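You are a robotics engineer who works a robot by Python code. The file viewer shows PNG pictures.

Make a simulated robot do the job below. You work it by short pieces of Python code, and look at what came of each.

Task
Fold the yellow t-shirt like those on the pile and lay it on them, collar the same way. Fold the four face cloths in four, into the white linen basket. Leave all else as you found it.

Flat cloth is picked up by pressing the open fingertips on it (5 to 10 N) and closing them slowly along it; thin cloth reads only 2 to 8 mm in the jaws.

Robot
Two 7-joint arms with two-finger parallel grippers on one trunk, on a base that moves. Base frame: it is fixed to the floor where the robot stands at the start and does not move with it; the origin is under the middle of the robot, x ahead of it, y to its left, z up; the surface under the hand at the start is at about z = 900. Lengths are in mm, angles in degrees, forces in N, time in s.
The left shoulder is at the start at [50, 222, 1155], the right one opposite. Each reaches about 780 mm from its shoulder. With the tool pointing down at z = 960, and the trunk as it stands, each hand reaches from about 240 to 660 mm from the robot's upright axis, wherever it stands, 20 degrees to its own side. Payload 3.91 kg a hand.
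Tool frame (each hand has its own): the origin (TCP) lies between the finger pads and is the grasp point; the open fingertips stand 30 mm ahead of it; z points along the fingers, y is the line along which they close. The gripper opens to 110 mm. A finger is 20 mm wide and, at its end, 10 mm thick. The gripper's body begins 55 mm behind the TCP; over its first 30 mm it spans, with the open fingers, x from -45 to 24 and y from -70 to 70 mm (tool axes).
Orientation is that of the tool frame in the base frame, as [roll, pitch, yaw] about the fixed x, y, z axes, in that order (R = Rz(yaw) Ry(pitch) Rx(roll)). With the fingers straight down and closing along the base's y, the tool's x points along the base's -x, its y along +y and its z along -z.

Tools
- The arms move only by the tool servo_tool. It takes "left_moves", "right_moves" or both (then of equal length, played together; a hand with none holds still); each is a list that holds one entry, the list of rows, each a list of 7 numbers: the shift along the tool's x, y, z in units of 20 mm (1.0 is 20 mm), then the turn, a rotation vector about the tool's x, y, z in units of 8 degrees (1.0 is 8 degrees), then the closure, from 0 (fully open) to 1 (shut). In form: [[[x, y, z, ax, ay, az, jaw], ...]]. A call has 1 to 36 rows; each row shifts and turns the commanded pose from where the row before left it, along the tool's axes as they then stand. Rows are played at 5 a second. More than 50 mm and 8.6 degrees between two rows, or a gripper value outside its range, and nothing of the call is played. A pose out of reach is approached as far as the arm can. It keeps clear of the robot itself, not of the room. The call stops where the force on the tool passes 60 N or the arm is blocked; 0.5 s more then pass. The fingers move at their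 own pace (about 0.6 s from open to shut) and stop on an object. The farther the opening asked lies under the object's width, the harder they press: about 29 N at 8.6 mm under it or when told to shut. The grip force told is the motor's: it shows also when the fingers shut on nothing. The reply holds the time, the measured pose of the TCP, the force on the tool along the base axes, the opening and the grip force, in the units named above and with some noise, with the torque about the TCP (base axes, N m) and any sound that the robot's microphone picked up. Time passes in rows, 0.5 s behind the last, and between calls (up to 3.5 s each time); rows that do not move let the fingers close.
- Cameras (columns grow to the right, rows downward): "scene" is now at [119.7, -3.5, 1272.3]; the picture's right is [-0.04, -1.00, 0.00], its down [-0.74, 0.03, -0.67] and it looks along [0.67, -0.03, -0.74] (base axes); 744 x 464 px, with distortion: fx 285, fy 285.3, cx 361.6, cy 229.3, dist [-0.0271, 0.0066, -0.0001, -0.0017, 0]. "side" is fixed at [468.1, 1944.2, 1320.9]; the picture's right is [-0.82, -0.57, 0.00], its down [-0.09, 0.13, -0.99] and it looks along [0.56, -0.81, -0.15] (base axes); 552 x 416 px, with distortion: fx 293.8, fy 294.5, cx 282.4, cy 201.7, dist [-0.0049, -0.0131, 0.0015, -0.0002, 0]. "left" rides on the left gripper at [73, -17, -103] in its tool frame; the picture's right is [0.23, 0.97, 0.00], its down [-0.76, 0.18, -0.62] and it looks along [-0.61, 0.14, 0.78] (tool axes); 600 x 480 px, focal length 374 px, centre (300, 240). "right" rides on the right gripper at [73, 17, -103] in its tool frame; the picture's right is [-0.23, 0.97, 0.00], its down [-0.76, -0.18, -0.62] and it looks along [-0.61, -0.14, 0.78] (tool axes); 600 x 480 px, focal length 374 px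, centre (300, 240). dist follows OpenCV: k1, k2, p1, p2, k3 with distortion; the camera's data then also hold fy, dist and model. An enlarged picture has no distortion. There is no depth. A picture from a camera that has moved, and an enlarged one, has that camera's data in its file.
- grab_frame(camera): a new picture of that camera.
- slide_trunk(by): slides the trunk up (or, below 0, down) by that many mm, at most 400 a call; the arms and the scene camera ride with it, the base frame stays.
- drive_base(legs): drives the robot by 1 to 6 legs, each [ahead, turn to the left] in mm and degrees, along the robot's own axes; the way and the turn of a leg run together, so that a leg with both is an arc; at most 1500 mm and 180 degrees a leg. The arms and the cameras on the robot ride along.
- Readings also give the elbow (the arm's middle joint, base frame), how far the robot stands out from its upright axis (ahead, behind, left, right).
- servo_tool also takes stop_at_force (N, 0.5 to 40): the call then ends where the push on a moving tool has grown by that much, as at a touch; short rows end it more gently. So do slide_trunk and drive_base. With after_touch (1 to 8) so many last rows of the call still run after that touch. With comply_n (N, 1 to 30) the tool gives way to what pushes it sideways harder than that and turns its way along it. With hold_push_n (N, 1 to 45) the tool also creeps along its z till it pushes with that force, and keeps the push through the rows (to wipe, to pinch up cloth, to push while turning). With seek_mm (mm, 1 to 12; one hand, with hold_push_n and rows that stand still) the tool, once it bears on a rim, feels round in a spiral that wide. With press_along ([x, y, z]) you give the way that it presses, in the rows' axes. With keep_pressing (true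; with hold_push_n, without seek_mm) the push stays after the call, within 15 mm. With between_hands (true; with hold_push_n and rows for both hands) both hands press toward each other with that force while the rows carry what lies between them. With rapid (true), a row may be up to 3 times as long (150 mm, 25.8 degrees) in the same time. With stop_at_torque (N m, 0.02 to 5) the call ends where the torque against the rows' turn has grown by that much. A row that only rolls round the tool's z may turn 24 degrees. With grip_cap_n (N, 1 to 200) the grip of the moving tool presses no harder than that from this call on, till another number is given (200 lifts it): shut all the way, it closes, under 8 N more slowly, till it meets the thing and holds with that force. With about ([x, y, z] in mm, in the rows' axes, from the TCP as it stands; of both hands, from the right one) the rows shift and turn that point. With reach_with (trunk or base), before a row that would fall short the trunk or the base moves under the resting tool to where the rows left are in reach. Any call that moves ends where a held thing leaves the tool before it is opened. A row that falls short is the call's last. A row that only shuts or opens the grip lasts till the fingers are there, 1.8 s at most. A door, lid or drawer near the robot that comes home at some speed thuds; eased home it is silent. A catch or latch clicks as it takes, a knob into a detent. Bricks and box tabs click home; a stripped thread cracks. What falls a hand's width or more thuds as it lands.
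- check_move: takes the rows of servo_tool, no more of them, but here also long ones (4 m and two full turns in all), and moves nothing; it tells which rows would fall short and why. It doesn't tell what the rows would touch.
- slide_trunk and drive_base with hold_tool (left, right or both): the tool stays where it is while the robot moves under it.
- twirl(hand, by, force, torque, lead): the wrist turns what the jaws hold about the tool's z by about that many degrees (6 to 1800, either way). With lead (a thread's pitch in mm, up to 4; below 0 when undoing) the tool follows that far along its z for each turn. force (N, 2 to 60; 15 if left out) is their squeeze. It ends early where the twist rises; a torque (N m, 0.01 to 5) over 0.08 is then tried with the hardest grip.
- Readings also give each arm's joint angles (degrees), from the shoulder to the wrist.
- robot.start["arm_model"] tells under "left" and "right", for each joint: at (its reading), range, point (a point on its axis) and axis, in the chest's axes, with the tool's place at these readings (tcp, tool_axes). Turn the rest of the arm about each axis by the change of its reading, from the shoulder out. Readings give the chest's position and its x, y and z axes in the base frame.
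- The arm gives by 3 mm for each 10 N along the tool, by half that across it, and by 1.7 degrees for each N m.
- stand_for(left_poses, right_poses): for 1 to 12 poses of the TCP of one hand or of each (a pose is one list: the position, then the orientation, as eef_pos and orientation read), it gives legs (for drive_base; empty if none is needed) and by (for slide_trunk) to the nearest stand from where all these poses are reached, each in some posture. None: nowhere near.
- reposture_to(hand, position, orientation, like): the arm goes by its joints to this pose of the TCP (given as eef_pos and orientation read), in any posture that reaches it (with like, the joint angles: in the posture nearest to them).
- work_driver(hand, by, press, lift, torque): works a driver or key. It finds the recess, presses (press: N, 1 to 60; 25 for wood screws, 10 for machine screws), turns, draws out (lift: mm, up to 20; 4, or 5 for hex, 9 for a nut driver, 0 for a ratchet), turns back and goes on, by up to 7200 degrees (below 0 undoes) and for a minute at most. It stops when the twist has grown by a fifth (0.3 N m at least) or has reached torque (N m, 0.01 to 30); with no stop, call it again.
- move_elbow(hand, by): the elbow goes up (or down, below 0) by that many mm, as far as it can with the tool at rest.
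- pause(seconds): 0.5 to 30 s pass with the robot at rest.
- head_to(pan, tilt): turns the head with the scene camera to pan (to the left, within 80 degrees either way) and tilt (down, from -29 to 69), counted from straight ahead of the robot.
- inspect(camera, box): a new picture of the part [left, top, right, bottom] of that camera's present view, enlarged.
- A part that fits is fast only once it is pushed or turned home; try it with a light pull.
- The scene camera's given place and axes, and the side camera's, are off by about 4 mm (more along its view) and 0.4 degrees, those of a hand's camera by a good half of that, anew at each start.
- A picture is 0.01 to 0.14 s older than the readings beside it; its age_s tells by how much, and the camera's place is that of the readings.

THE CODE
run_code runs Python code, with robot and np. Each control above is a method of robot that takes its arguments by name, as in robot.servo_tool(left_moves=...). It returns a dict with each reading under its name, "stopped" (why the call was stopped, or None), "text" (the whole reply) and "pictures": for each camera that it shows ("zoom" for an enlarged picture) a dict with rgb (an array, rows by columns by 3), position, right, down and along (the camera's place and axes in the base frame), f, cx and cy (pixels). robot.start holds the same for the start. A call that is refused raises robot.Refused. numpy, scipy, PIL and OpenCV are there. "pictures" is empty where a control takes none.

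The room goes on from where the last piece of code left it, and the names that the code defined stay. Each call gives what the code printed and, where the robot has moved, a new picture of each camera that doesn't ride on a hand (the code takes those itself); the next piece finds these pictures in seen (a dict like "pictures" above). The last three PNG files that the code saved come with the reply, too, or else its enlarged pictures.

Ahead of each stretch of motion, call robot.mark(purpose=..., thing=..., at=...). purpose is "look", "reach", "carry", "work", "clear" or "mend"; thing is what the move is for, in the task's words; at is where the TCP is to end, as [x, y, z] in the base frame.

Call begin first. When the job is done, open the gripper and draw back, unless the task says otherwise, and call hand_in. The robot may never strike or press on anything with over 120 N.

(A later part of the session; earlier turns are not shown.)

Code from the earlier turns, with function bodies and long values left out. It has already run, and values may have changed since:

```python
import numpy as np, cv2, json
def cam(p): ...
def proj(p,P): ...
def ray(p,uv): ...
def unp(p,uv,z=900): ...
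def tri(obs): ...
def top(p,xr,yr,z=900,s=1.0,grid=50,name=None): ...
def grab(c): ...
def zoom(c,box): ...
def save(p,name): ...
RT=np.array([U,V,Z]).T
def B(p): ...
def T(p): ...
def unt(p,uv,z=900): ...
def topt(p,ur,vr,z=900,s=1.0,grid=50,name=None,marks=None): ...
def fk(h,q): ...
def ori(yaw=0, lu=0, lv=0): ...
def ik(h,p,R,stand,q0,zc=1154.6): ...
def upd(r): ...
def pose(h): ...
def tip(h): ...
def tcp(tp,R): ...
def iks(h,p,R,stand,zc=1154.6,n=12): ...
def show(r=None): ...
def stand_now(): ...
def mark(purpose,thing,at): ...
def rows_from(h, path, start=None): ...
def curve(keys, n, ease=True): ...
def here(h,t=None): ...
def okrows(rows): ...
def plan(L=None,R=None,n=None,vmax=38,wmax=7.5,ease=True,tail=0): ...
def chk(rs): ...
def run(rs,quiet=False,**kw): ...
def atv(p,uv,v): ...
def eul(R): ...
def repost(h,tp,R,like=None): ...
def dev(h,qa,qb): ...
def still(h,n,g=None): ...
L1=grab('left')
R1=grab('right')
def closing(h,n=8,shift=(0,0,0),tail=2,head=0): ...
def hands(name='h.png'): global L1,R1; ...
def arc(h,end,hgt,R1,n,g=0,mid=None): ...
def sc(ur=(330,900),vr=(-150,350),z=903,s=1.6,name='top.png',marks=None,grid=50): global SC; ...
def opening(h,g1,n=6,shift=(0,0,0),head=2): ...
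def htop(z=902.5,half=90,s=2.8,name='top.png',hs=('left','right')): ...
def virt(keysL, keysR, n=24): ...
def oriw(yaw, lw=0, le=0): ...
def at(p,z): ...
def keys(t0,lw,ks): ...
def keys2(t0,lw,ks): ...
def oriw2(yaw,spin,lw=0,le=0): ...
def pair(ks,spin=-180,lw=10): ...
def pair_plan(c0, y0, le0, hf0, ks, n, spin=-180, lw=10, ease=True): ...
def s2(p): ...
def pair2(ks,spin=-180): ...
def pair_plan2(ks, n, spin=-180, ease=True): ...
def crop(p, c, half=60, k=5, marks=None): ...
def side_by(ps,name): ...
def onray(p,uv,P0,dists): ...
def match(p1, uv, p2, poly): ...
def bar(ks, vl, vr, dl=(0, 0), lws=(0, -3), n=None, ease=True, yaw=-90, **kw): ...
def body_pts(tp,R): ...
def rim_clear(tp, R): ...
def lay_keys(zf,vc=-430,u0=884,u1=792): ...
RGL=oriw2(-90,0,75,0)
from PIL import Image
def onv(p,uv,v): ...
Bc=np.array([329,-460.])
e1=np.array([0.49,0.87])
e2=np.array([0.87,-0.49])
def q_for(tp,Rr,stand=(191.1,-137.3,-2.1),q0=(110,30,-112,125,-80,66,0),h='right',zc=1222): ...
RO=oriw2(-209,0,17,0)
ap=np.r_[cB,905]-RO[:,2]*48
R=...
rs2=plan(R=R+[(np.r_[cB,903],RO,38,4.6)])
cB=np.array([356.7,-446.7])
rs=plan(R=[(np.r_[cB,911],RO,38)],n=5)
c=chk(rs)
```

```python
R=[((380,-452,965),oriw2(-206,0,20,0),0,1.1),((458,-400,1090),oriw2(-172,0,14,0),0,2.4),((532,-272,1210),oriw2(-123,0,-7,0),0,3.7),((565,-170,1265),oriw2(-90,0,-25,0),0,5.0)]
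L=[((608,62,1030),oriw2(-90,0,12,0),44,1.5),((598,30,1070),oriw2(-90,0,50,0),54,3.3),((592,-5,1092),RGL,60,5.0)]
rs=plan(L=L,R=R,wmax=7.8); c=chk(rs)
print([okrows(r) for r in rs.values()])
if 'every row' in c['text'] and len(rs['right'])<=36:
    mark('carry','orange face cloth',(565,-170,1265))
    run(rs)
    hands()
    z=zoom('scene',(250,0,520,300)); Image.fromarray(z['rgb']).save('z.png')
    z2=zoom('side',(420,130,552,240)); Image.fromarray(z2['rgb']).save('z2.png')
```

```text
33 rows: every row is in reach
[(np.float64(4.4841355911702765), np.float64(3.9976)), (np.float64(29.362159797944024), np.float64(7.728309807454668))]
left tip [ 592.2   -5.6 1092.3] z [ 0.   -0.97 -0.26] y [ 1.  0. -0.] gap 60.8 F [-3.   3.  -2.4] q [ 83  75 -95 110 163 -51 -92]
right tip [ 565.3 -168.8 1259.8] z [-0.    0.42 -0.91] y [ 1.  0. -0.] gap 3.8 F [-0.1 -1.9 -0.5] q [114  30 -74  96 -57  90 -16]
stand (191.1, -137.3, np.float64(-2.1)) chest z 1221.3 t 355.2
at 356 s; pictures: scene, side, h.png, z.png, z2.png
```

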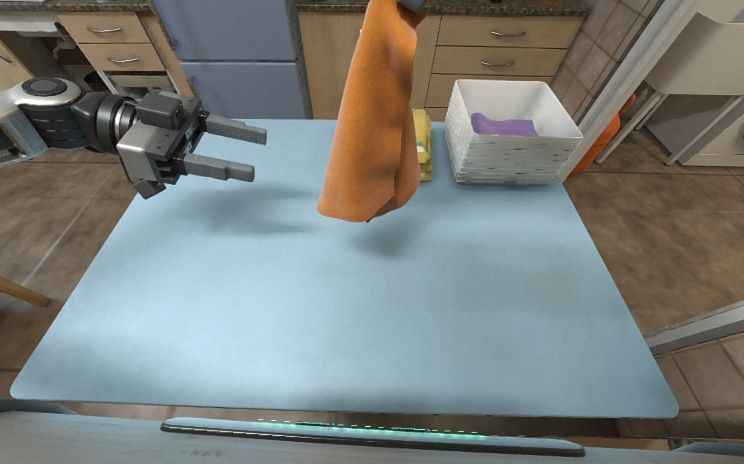

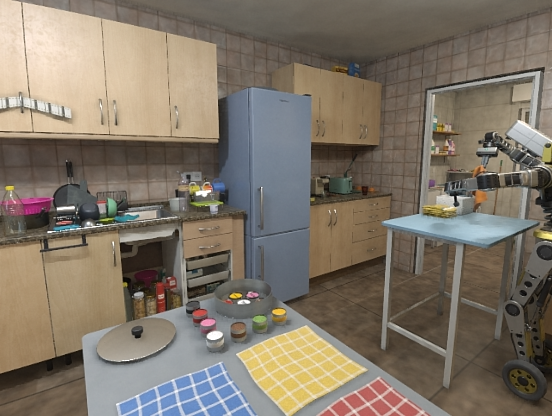

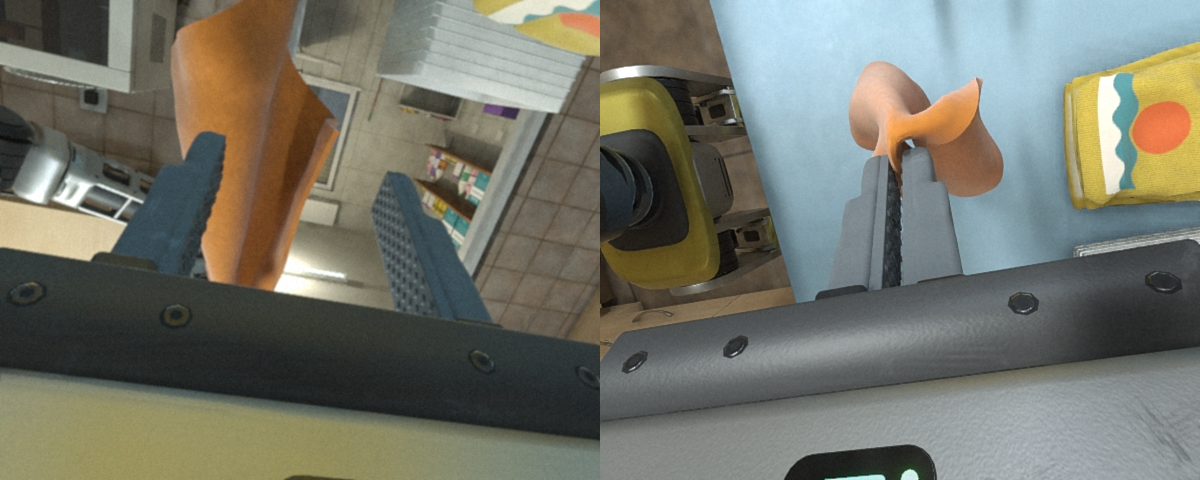

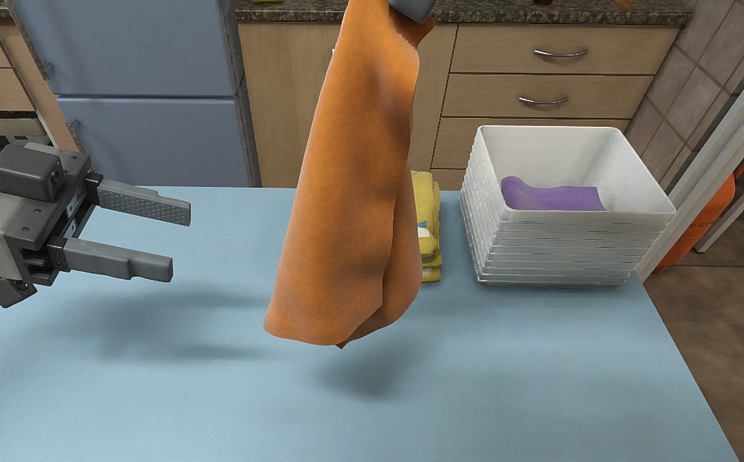

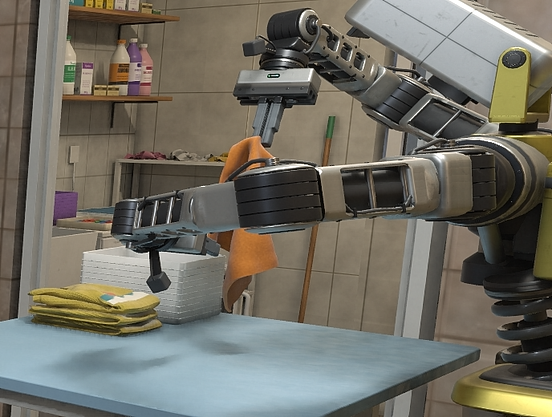

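```python
hands()
zl=zoom('left',(150,0,400,300)); zr=zoom('right',(230,40,430,220))
print(zl['rgb'].shape,zr['rgb'].shape)
Image.fromarray(zl['rgb']).save('zl.png'); Image.fromarray(zr['rgb']).save('zr.png')
X,e=tri([(L1,(333,122)),(R1,(378,78))]); print(T(X),e)
```

```text
(480, 600, 3) (480, 600, 3)
[ 620.8 -113.4 1075.9] [3.1, 3.1]
at 357 s; pictures: h.png, zl.png, zr.png
```

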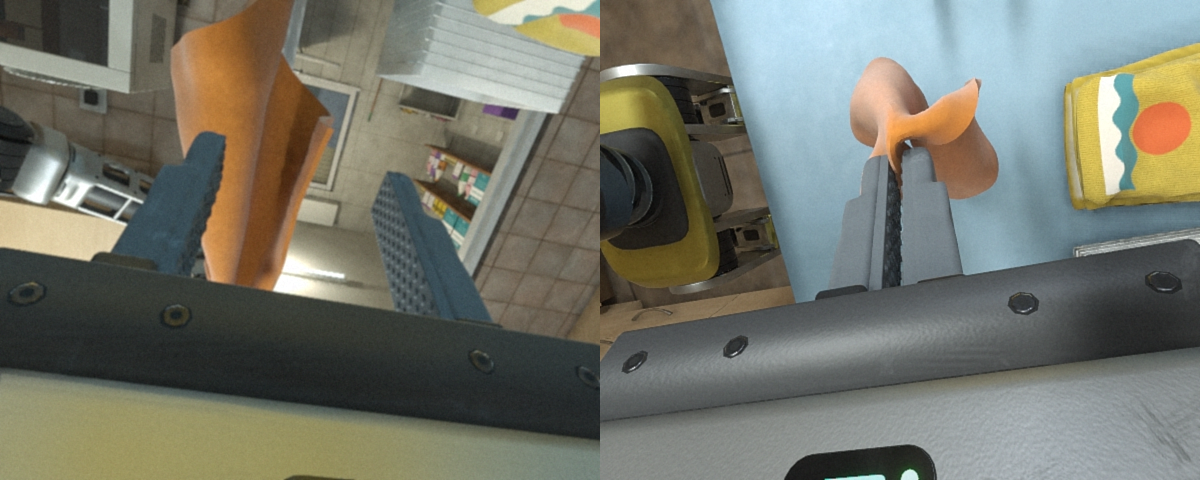

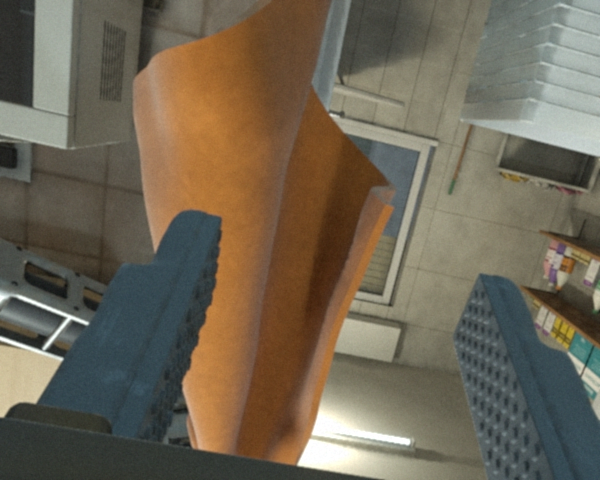

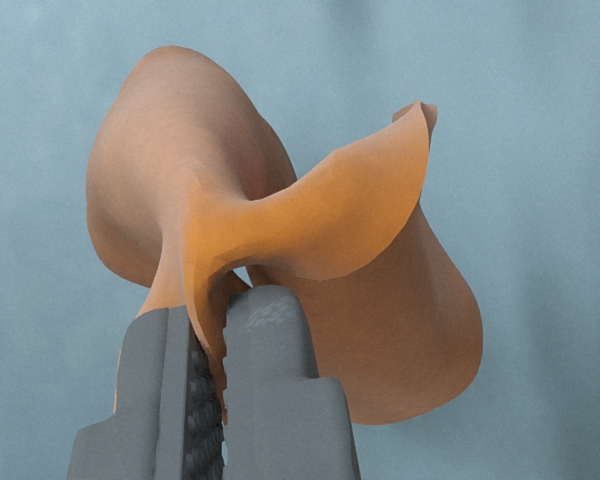

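```python
zl=zoom('left',(260,60,400,200)); zr=zoom('right',(330,55,430,135))
Image.fromarray(np.hstack([zl['rgb'],zr['rgb']])).save('zz.png')
hands()
print(tip('right'),tip('left'))
```

```text
[ 565.3 -168.8 1259.8] [ 592.2   -5.6 1092.3]
at 357 s; pictures: zz.png, h.png
```

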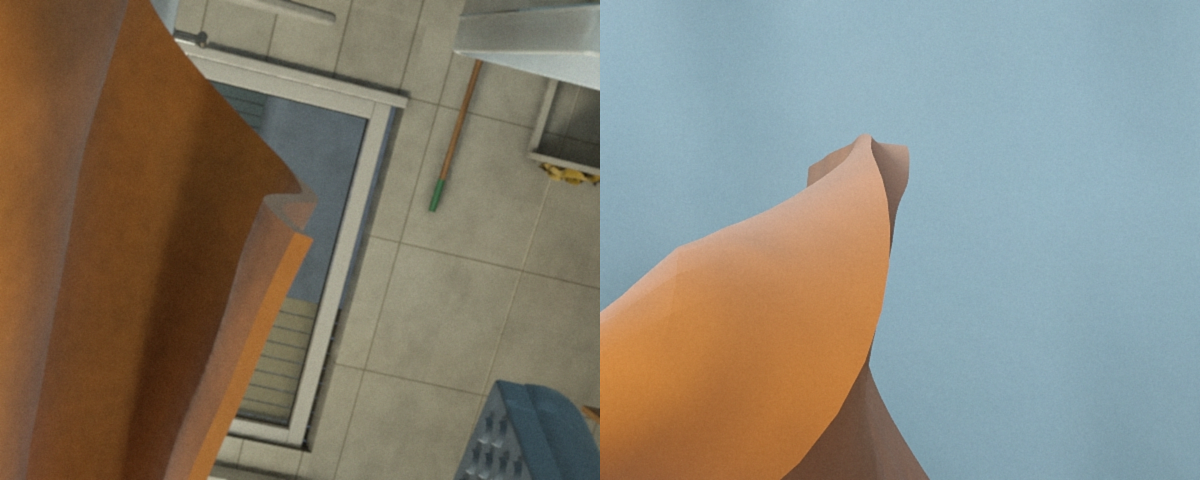

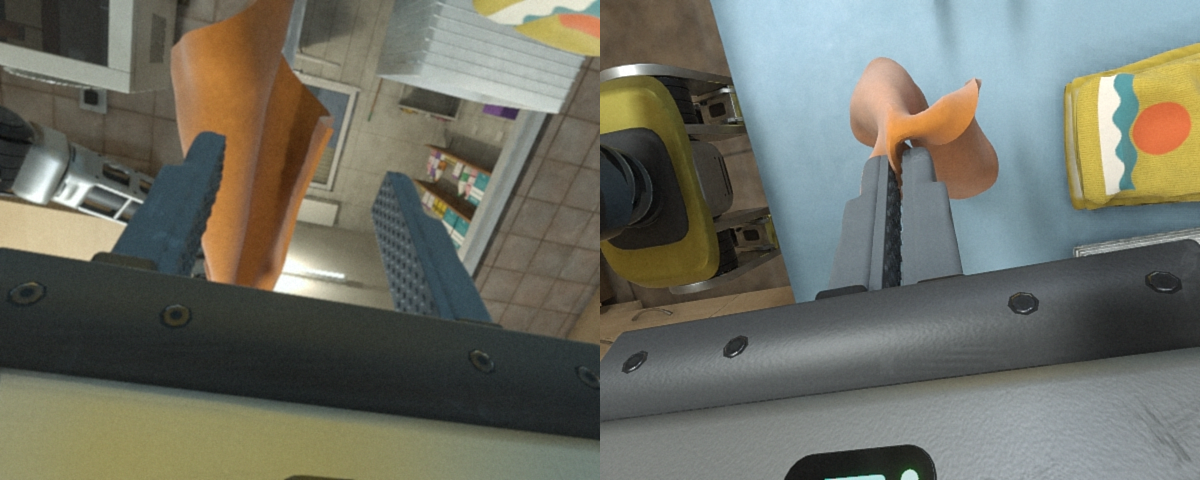

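```python
for a,b in [((308,236),(268,136)),((265,200),(208,172)),((316,197),(307,148))]:
    X,e=tri([(zl,a),(zr,b)]); print(T(X),e)
z=zoom('scene',(300,0,440,240)); Image.fromarray(z['rgb']).save('z.png')
z2=zoom('side',(450,150,510,220)); Image.fromarray(z2['rgb']).save('z2.png')
# bottom edge further back, and the free edge going up
for uv in [(250,140),(200,72),(160,5)]:
    print(uv,[onv(zl,uv,v) for v in (-150,-170,-200)])
for uv in [(275,310),(240,400),(215,470)]:
    print('edge',uv,[onv(zl,uv,v) for v in (-112,-120,-130)])
```

```text
[ 619.7 -112.7 1079.9] [1.3, 1.3]
[ 610.8 -114.9 1075.4] [1.9, 1.9]
[ 622.6 -115.  1073.2] [4.1, 4.1]
(250, 140) [array([ 607.3, -150. , 1066.4]), array([ 609.5, -170. , 1067. ]), array([ 612.9, -200. , 1068. ])]
(200, 72) [array([ 593.8, -150. , 1055.6]), array([ 595.1, -170. , 1055.6]), array([ 597.1, -200. , 1055.4])]
(160, 5) [array([ 582.9, -150. , 1045.1]), array([ 583.5, -170. , 1044.3]), array([ 584.3, -200. , 1043.1])]
edge (275, 310) [array([ 615.4, -112. , 1094.7]), array([ 616.7, -120. , 1095.9]), array([ 618.3, -130. , 1097.3])]
edge (240, 400) [array([ 612.9, -112. , 1113.7]), array([ 614.1, -120. , 1115.5]), array([ 615.6, -130. , 1117.7])]
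edge (215, 470) [array([ 611.3, -112. , 1129.1]), array([ 612.4, -120. , 1131.3]), array([ 613.9, -130. , 1134.2])]
at 357 s; pictures: z.png, z2.png
```

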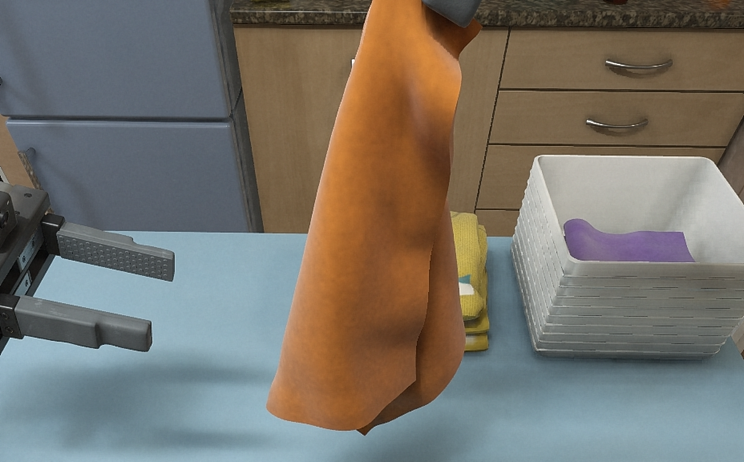

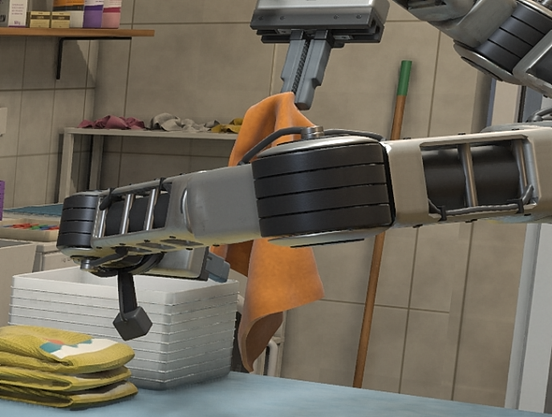

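```python
a=topt(R1,(500,680),(-230,-50),z=1085,s=4,grid=10,marks=[(596,-135),(586,-135),(638,-135),(648,-135)])
b=topt(R1,(500,680),(-230,-50),z=1040,s=4,grid=10)
Image.fromarray(np.hstack([a,b])).save('t.png')
```

```text
at 357 s; pictures: t.png
```

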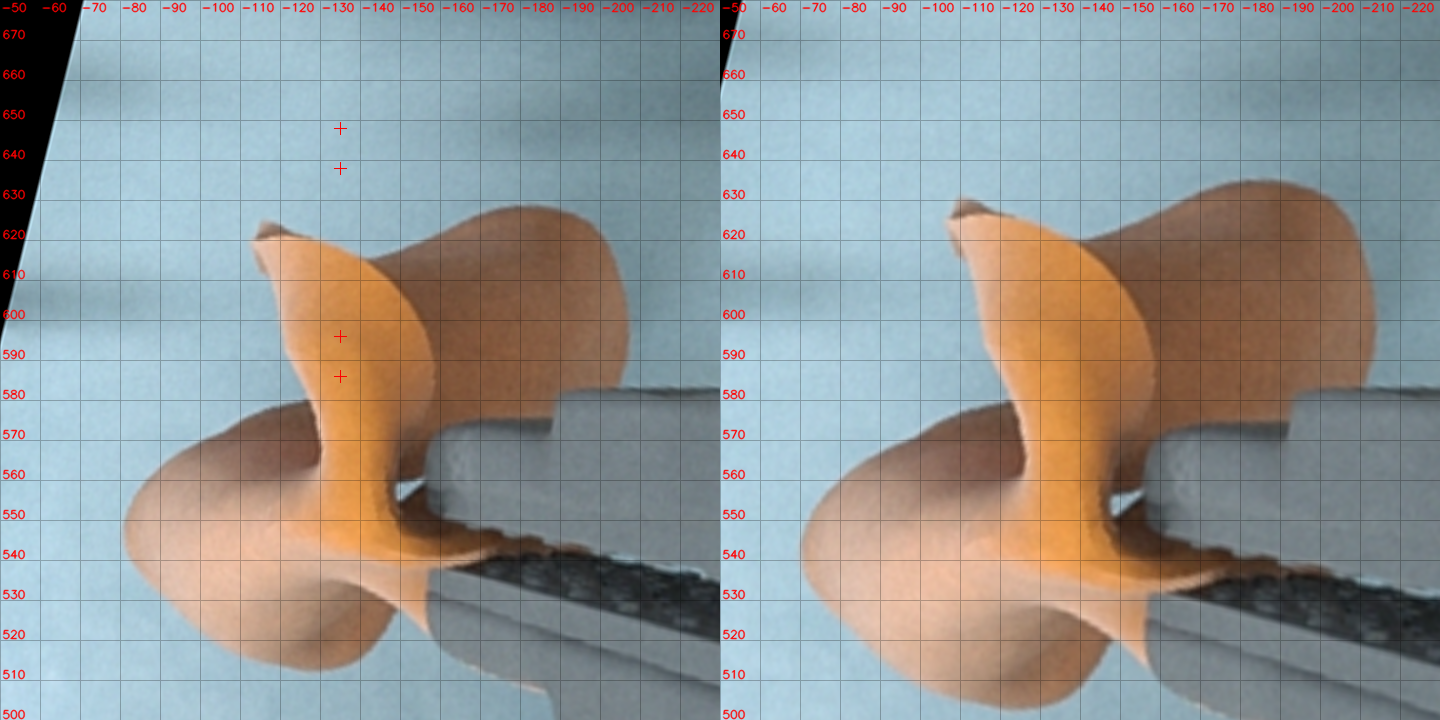

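```python
tg=np.array([617.5,-135,1090.])
L=[((614,-72,1103),RGL,44,1.3),(tg,RGL,40,2.5)]
rs=plan(L=L,n=9)
rs['left']+= [[0,0,0,0,0,0,j] for j in (.78,.92,1,1)]
c=chk(rs)
if 'every row' in c['text']:
    mark('reach','orange face cloth',tg)
    run(rs)
    hands()
    zl=zoom('left',(200,40,420,260)); Image.fromarray(zl['rgb']).save('zl.png')
```

```text
13 rows: every row is in reach
left tip [ 617.2 -135.3 1089.9] z [-0.   -0.97 -0.26] y [ 1. -0.  0.] gap 3.2 F [-3.7  1.4 -2.6] q [ 67  53 -76 108 141 -37 -70]
right tip [ 565.5 -168.8 1259.7] z [-0.    0.42 -0.91] y [ 1.  0. -0.] gap 3.8 F [ 1.5 -1.1 -0.2] q [114  30 -74  96 -57  90 -16]
stand (191.1, -137.3, np.float64(-2.1)) chest z 1222.5 t 365.6
at 366 s; pictures: scene, side, h.png, zl.png
```

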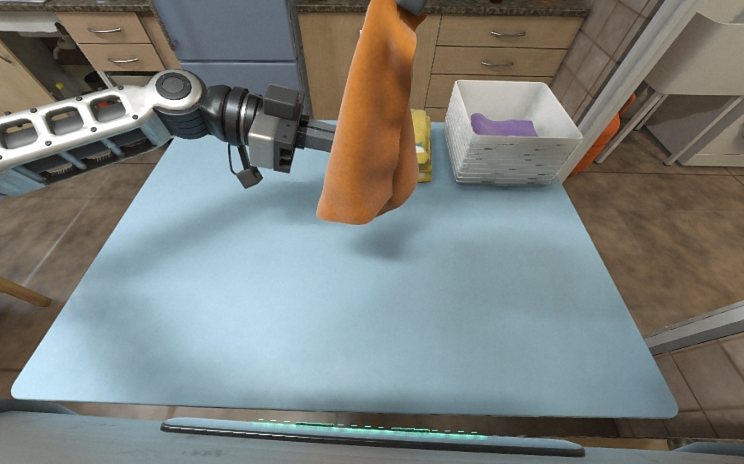

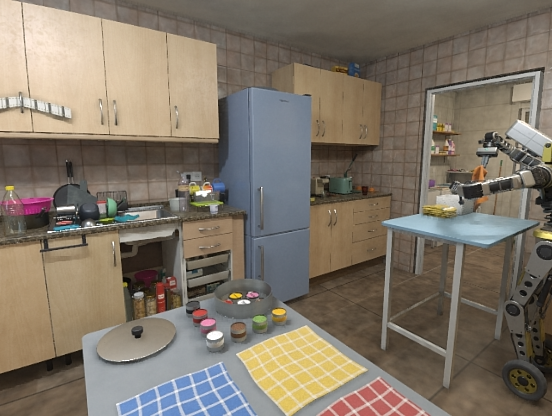

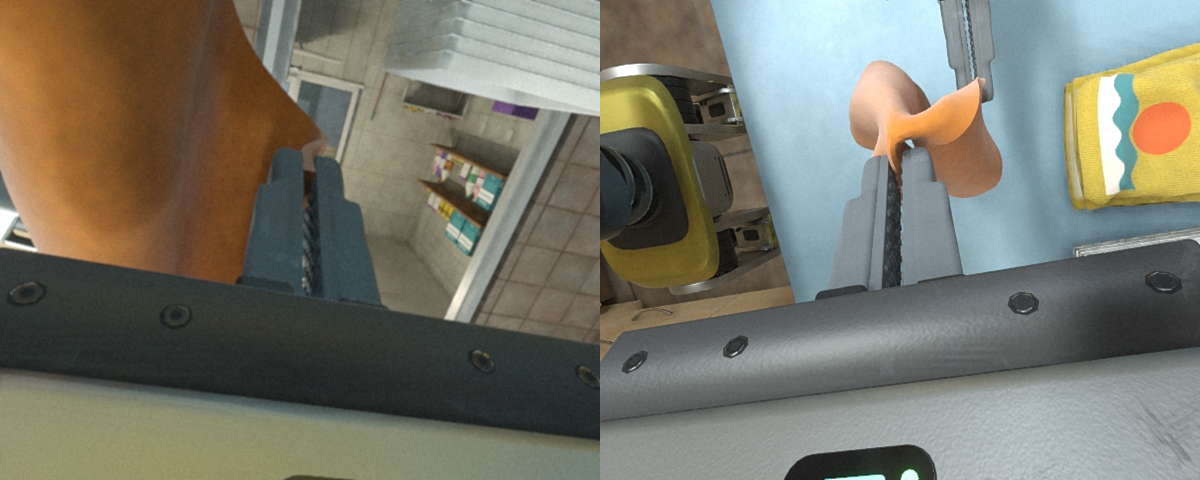

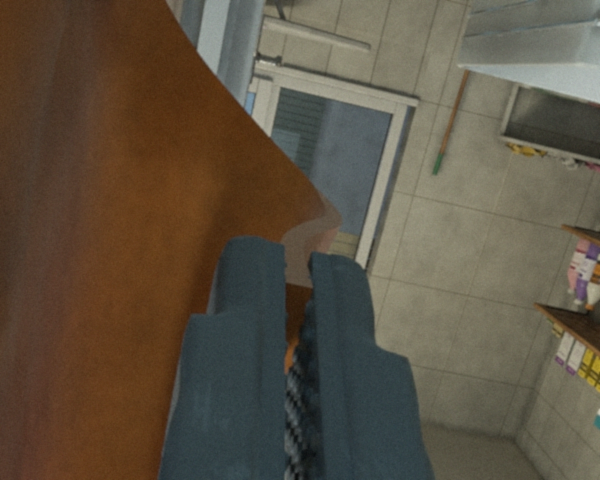

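```python
L=[((597,-62,1112),oriw2(-90,0,44,0),0,1),((562,1,1163),oriw2(-90,0,0,0),0,2)]
R=[((564,-197,1228),oriw2(-90,0,-14,0),0,1),((562,-208,1160),oriw2(-90,0,0,0),0,2)]
rs=plan(L=L,R=R,n=16); c=chk(rs)
print([okrows(r) for r in rs.values()])
pl=curve([here('left',0)]+L,16,True); pr=curve([here('right',0)]+R,16,True)
try: print([round(float(np.linalg.norm(np.array(a[0])-np.array(b[0])))) for a,b in zip(pl,pr)])
except Exception as e: print(e)
if 'every row' in c['text']:
    mark('work','orange face cloth',(562,-208,1160))
    run(rs)
    hands()
    z=zoom('scene',(170,30,500,300)); Image.fromarray(z['rgb']).save('z.png')
```

```text
16 rows: every row is in reach
[(np.float64(11.92679353388831), np.float64(6.8536)), (np.float64(9.670654372895353), np.float64(2.1808))]
[210, 210, 210, 210, 209, 208, 208, 207, 206, 204, 203, 202, 203, 205, 207, 209]
left tip [ 561.6    1.4 1163.3] z [-0. -0. -1.] y [ 1.  0. -0.] gap 3.2 F [-0.2  0.   0. ] q [119  44 -92 112 116 -98 -18]
right tip [ 561.1 -208.2 1160.1] z [-0.  0. -1.] y [ 1.  0. -0.] gap 3.8 F [ 0.8 -1.1  0.3] q [112  26 -85 103 -67  99 -12]
stand (191.1, -137.3, np.float64(-2.1)) chest z 1221.8 t 369.3
at 370 s; pictures: scene, side, h.png, z.png
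```

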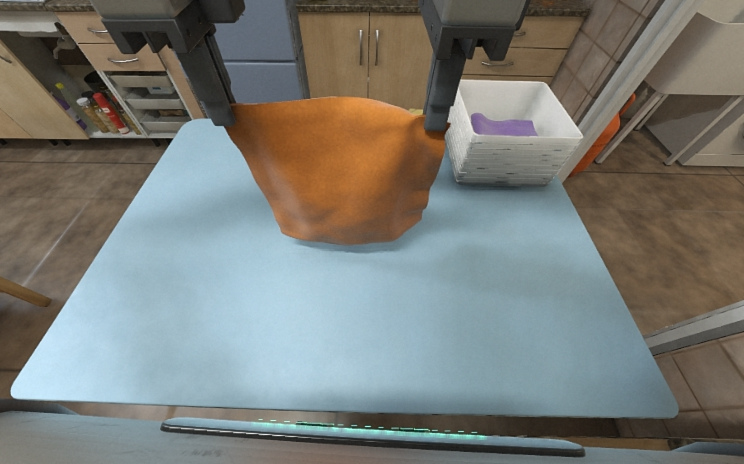

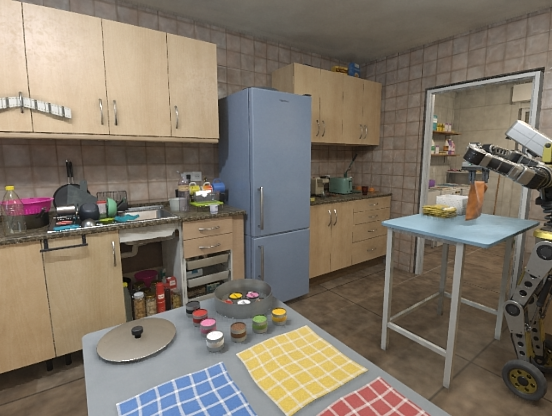

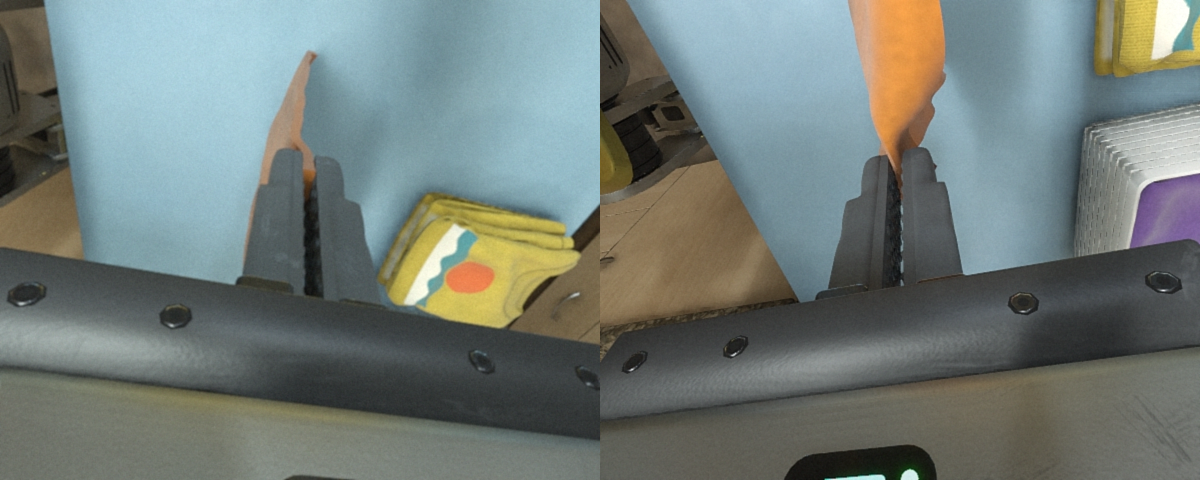

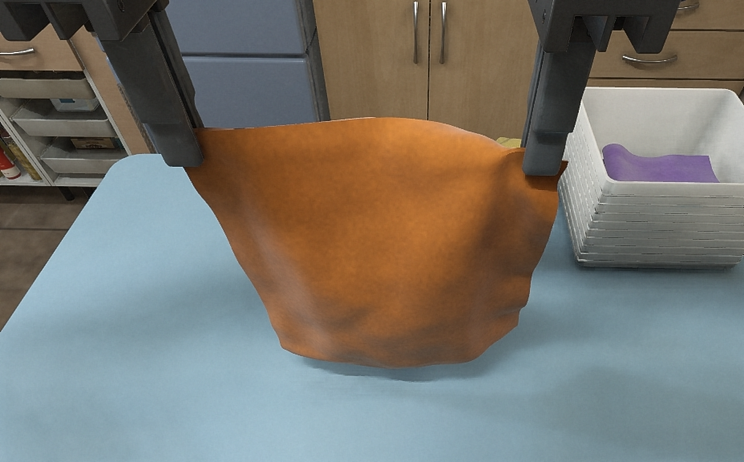

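```python
hands()
z=zoom('scene',(240,150,460,280)); Image.fromarray(z['rgb']).save('z.png')
z2=zoom('side',(440,160,510,230)); zr=zoom('right',(230,0,400,180)); zl=zoom('left',(210,20,380,200))
Image.fromarray(np.hstack([zl['rgb'],zr['rgb']])).save('zz.png'); Image.fromarray(z2['rgb']).save('z2.png')
```

```text
at 372 s; pictures: z.png, zz.png, z2.png
```

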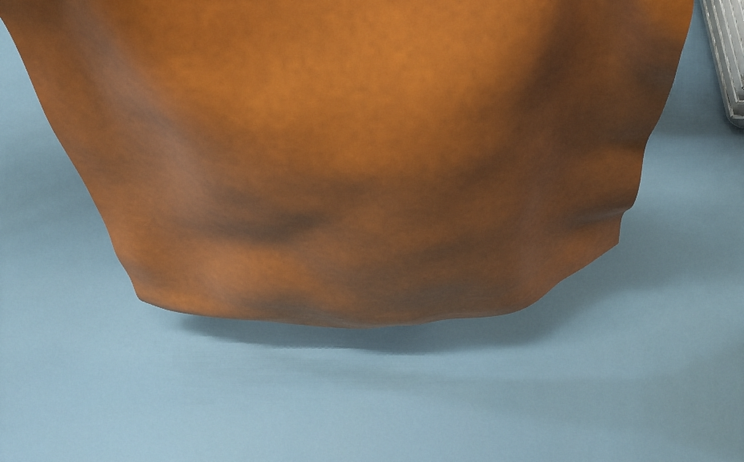

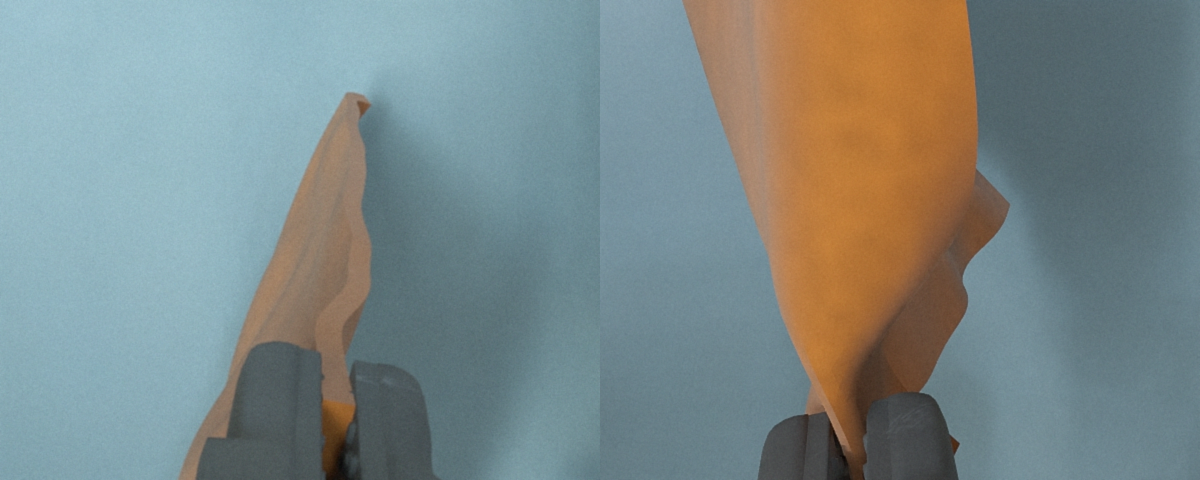

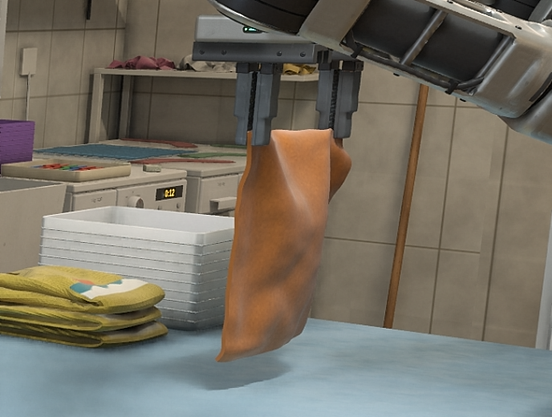

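```python
X,e=tri([(z,(140,300)),(zl,(368,103))]); print('left lower',T(X),e)
X,e=tri([(z,(140,300)),(z2,(218,361))]); print('left lower side',T(X),e)
X,e=tri([(z,(619,243)),(zr,(409,205))]); print('right lower',T(X),e)
def onu(p,uv,u):
    C,D=ray(p,[uv]); C=T(C); D=np.array(D[0])@RT
    return np.round(C+D*(u-C[0])/D[0],1)
for uv in [(350,327),(520,310)]: print(uv,[onu(z,uv,u) for u in (545,560,575)])
zt=zoom('scene',(200,60,480,170)); Image.fromarray(zt['rgb']).save('z.png')
Image.fromarray(np.hstack([L1['rgb'],R1['rgb']])).save('h.png')
```

```text
left lower [578.9   1.9 937.1] [1.5, 1.5]
left lower side [575.5   2.9 930.3] [5.9, 5.9]
right lower [ 603.2 -234.6  955.3] [1.6, 1.6]
(350, 327) [array([ 545. , -105.6,  965.2]), array([ 560. , -103.6,  942.3]), array([ 575. , -101.6,  919.3])]
(520, 310) [array([ 545. , -181.5,  980.9]), array([ 560. , -184.3,  958.9]), array([ 575. , -187.1,  936.9])]
at 372 s; pictures: z.png, h.png
```

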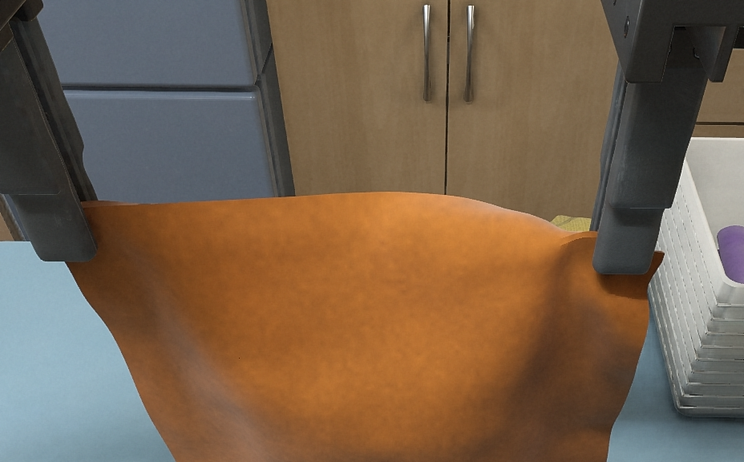

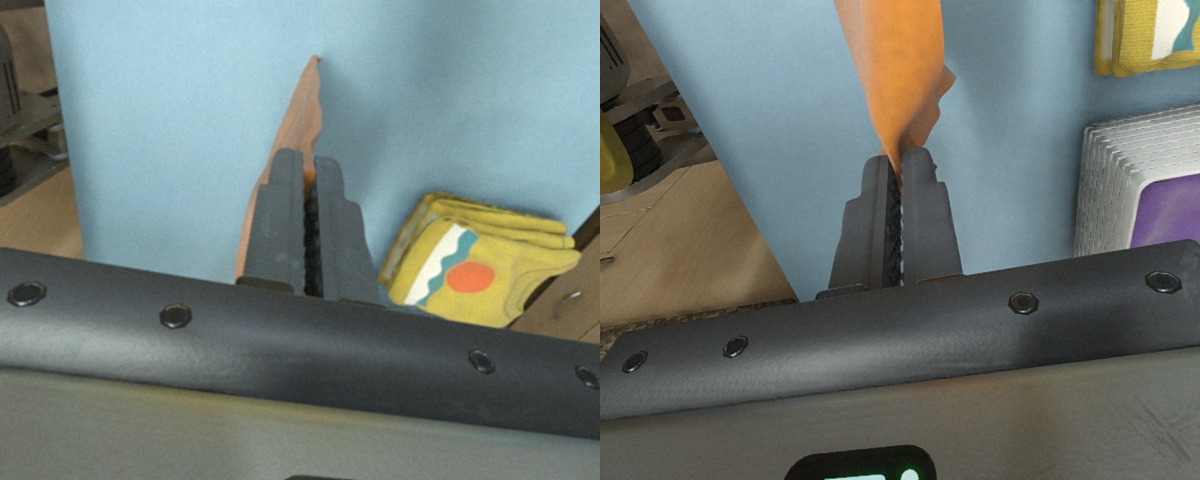

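```python
mark('work','orange face cloth',(507,-211,1001))
rs=bar([(626,1126,10,0,1.9),(610,1100,14,0,2.6),(574,1076,16,0,3.6),(532,1038,12,0,4.8),(507,1001,3,0,5.8)],5,-211,dl=(0,14),lws=(0,0),n=21)
c=chk(rs)
if 'every row' in c['text']:
    run(rs)
    hands()
    a=topt(L1,(470,680),(-250,50),z=904,s=2.5,grid=25); b=topt(R1,(470,680),(-260,40),z=904,s=2.5,grid=25)
    Image.fromarray(np.hstack([a,b])).save('t.png')
    z=zoom('scene',(230,180,470,320)); Image.fromarray(z['rgb']).save('z.png')
```

```text
21 rows: every row is in reach
left tip [ 507.     5.3 1014.9] z [ 0.05  0.   -1.  ] y [1.   0.   0.05] gap 3.2 F [-1.1 -0.4  0.5] q [ 107   49 -105  136   93  -81   -2]
right tip [ 508.  -211.6 1000.7] z [ 0.05 -0.   -1.  ] y [1.   0.   0.05] gap 3.8 F [0.6 1.  1.2] q [ 99  29 -99 126 -89  82   4]
stand (191.1, -137.3, np.float64(-2.1)) chest z 1221.8 t 376.4
at 377 s; pictures: scene, side, h.png, t.png, z.png
```

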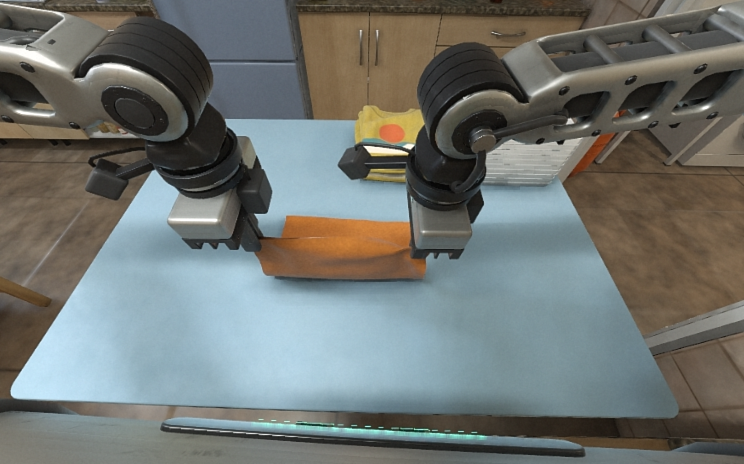

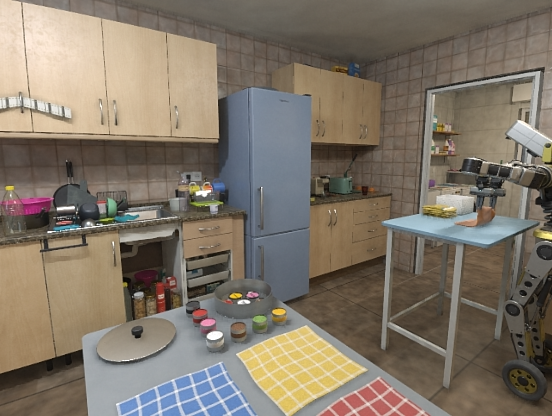

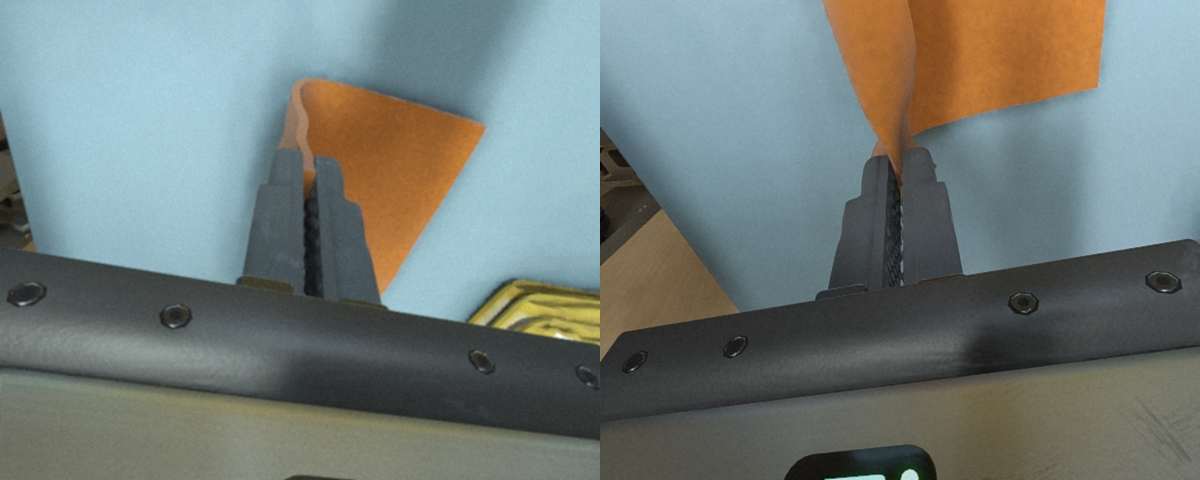

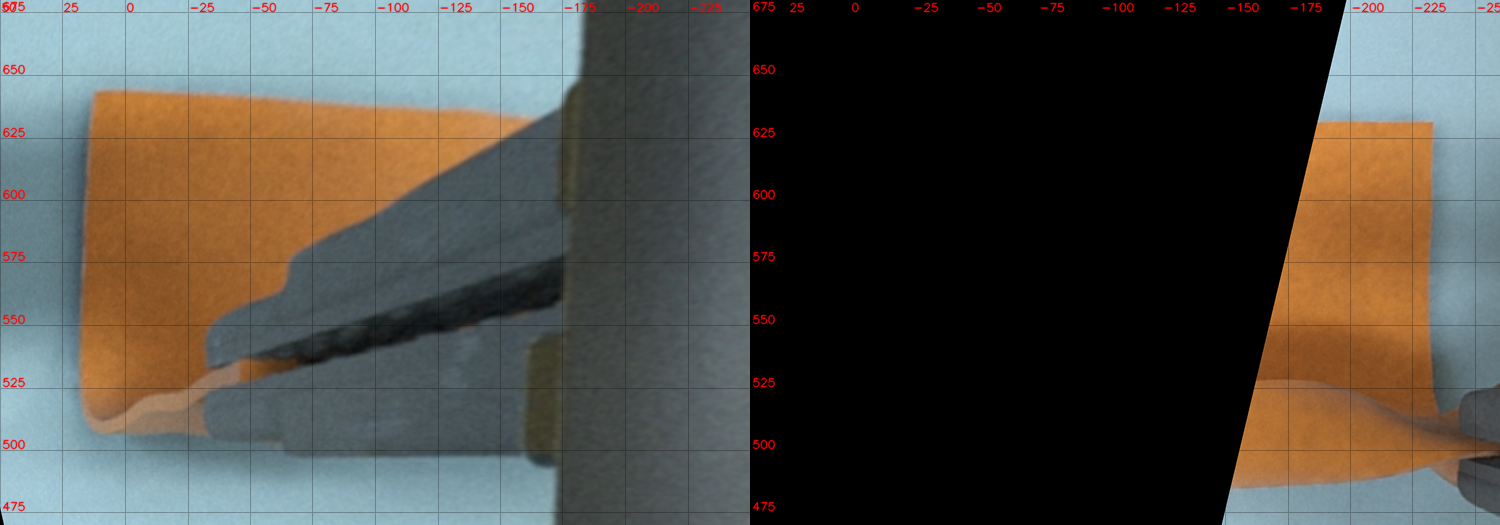

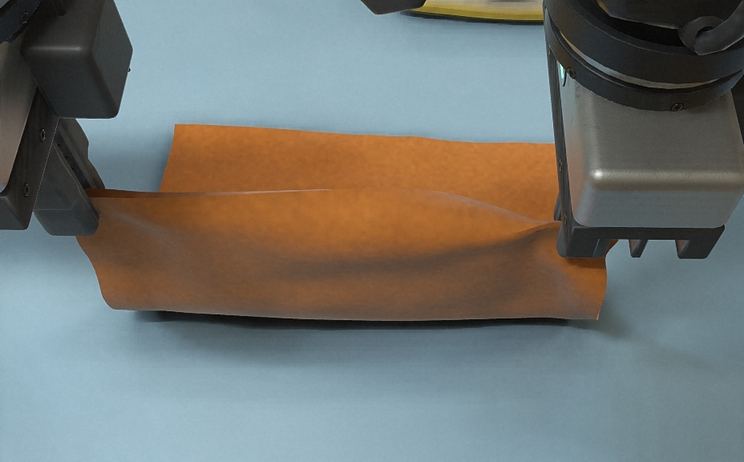

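```python
mark('work','orange face cloth',(592,-218,916))
L=[((549,4,994),oriw2(-90,0,0,-8),0,1),((592,2,955),oriw2(-90,0,0,-20),0,2),((617,0,930),oriw2(-90,0,0,-26),0,2.8),((618,0,921),oriw2(-90,0,0,-27),0,3.6)]
R=[((544,-213,982),oriw2(-90,0,0,5),0,1),((582,-216,949),oriw2(-90,0,0,11),0,2),((601,-218,926),oriw2(-90,0,0,16),0,2.8),((592,-218,916),oriw2(-90,0,0,16),0,3.6)]
rs=plan(L=L,R=R,n=13)
c=chk(rs)
if 'every row' in c['text']:
    run(rs)
    hands()
    z=zoom('scene',(240,180,460,320)); Image.fromarray(z['rgb']).save('z.png')
    zr=zoom('right',(200,0,460,210)); Image.fromarray(zr['rgb']).save('zr.png')
```

```text
13 rows: every row is in reach
left tip [ 6.186e+02 -8.000e-01  9.210e+02] z [-0.46  0.   -0.89] y [ 0.89 -0.   -0.46] gap 3.2 F [ 0.1  0.  -0.5] q [  87   28 -107   76  112  -90  -43]
right tip [ 591.3 -217.9  915.9] z [ 0.27 -0.   -0.96] y [ 0.96 -0.    0.27] gap 3.8 F [-0.3  0.5  2.2] q [  90   27 -109  116 -116   73    3]
stand (191.1, -137.3, np.float64(-2.1)) chest z 1222.4 t 379.5
at 380 s; pictures: scene, side, h.png, z.png, zr.png
```

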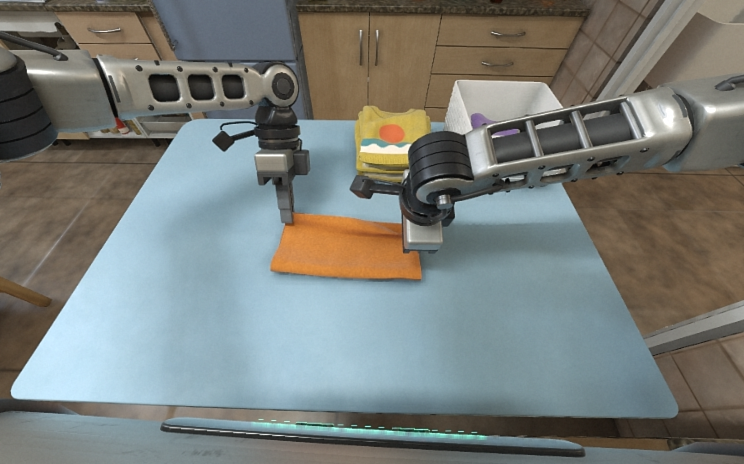

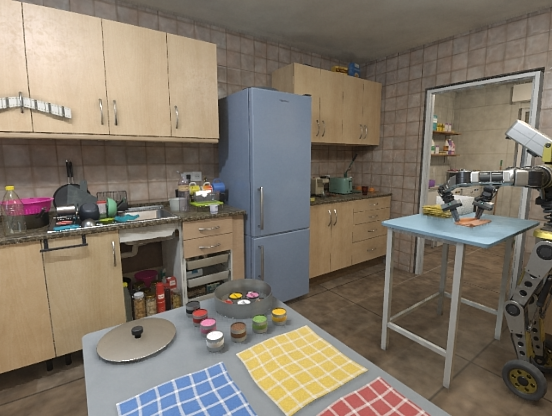

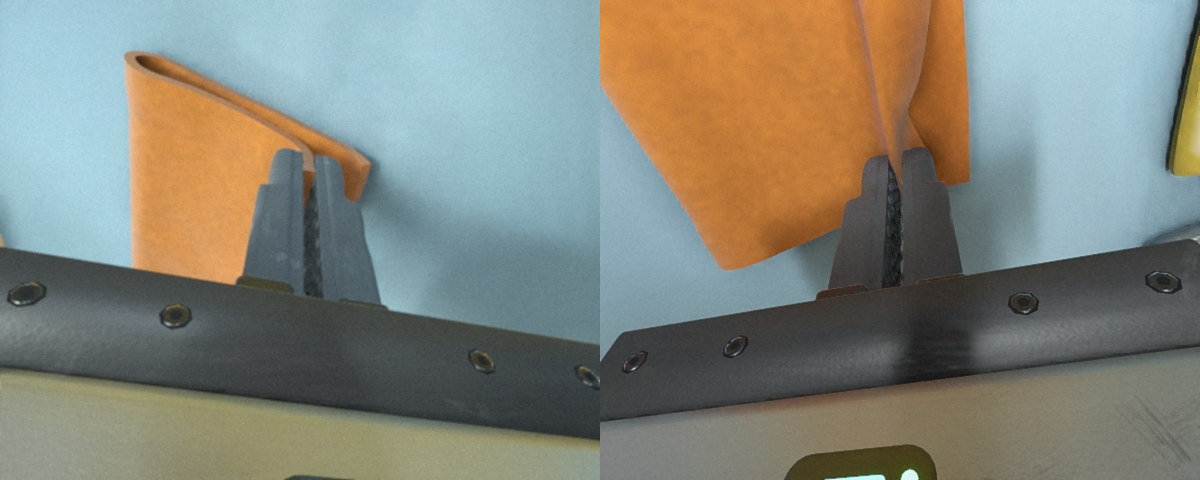

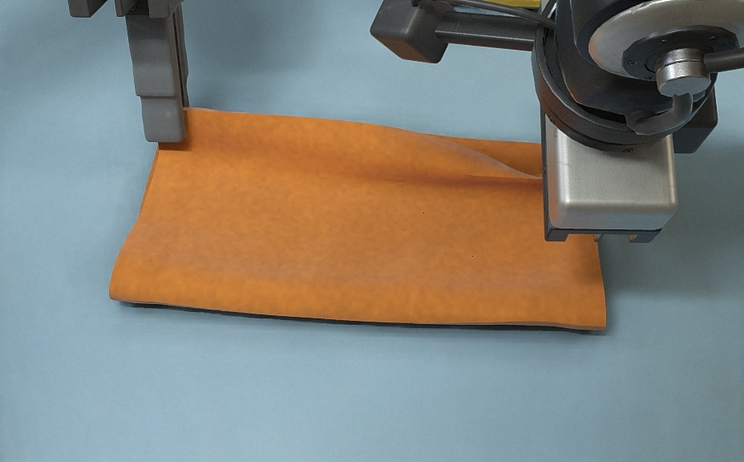

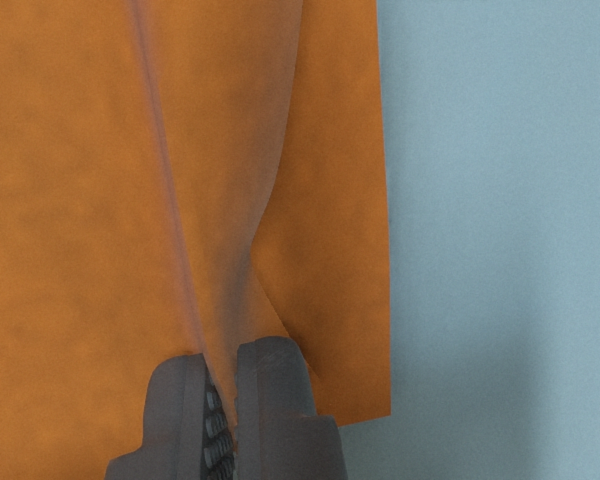

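```python
mark('clear','orange face cloth',(598,-172,985))
L=[((633,-1,927),oriw2(-90,0,0,-19),34,1.0),((640,0,950),oriw2(-90,0,0,-14),34,1.9),((610,80,1020),oriw2(-90,0,0,0),40,3.5)]
R=[((605,-218,916),oriw2(-90,0,0,7),32,1.0),((612,-214,946),oriw2(-94,0,0,3),36,1.9),((598,-172,985),oriw2(-122,0,0,0),50,3.5)]
rs=plan(L=L,R=R,n=13)
print([okrows(r) for r in rs.values()])
c=chk(rs)
if 'every row' in c['text']:
    run(rs)
    hands()
    z=zoom('scene',(240,180,460,320)); Image.fromarray(z['rgb']).save('z.png')
    a=topt(L1,(470,680),(-250,50),z=908,s=2.5,grid=25); b=topt(R1,(470,680),(-260,40),z=908,s=2.5,grid=25); cc=topt(z,(470,680),(-260,40),z=908,s=2.5,grid=25)
    Image.fromarray(np.vstack([np.hstack([a,b]),np.hstack([cc,cc*0])])).save('t.png')
```

```text
[(np.float64(22.807533667628334), np.float64(2.8992)), (np.float64(14.058965253531285), np.float64(5.831458411066652))]
13 rows: every row is in reach
left tip [ 609.9   80.7 1020.5] z [ 0. -0. -1.] y [1. 0. 0.] gap 39.0 F [-0.7 -0.1  0.9] q [ 106   56 -106  112   97  -84  -33]
right tip [ 597.5 -172.3  985.5] z [ 0.  0. -1.] y [ 0.85 -0.53  0.  ] gap 50.0 F [-0.1 -0.7  0. ] q [ 95  18 -99  99 -86  82  20]
stand (191.1, -137.3, np.float64(-2.1)) chest z 1223.1 t 382.6
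at 383 s; pictures: scene, side, h.png, z.png, t.png
```

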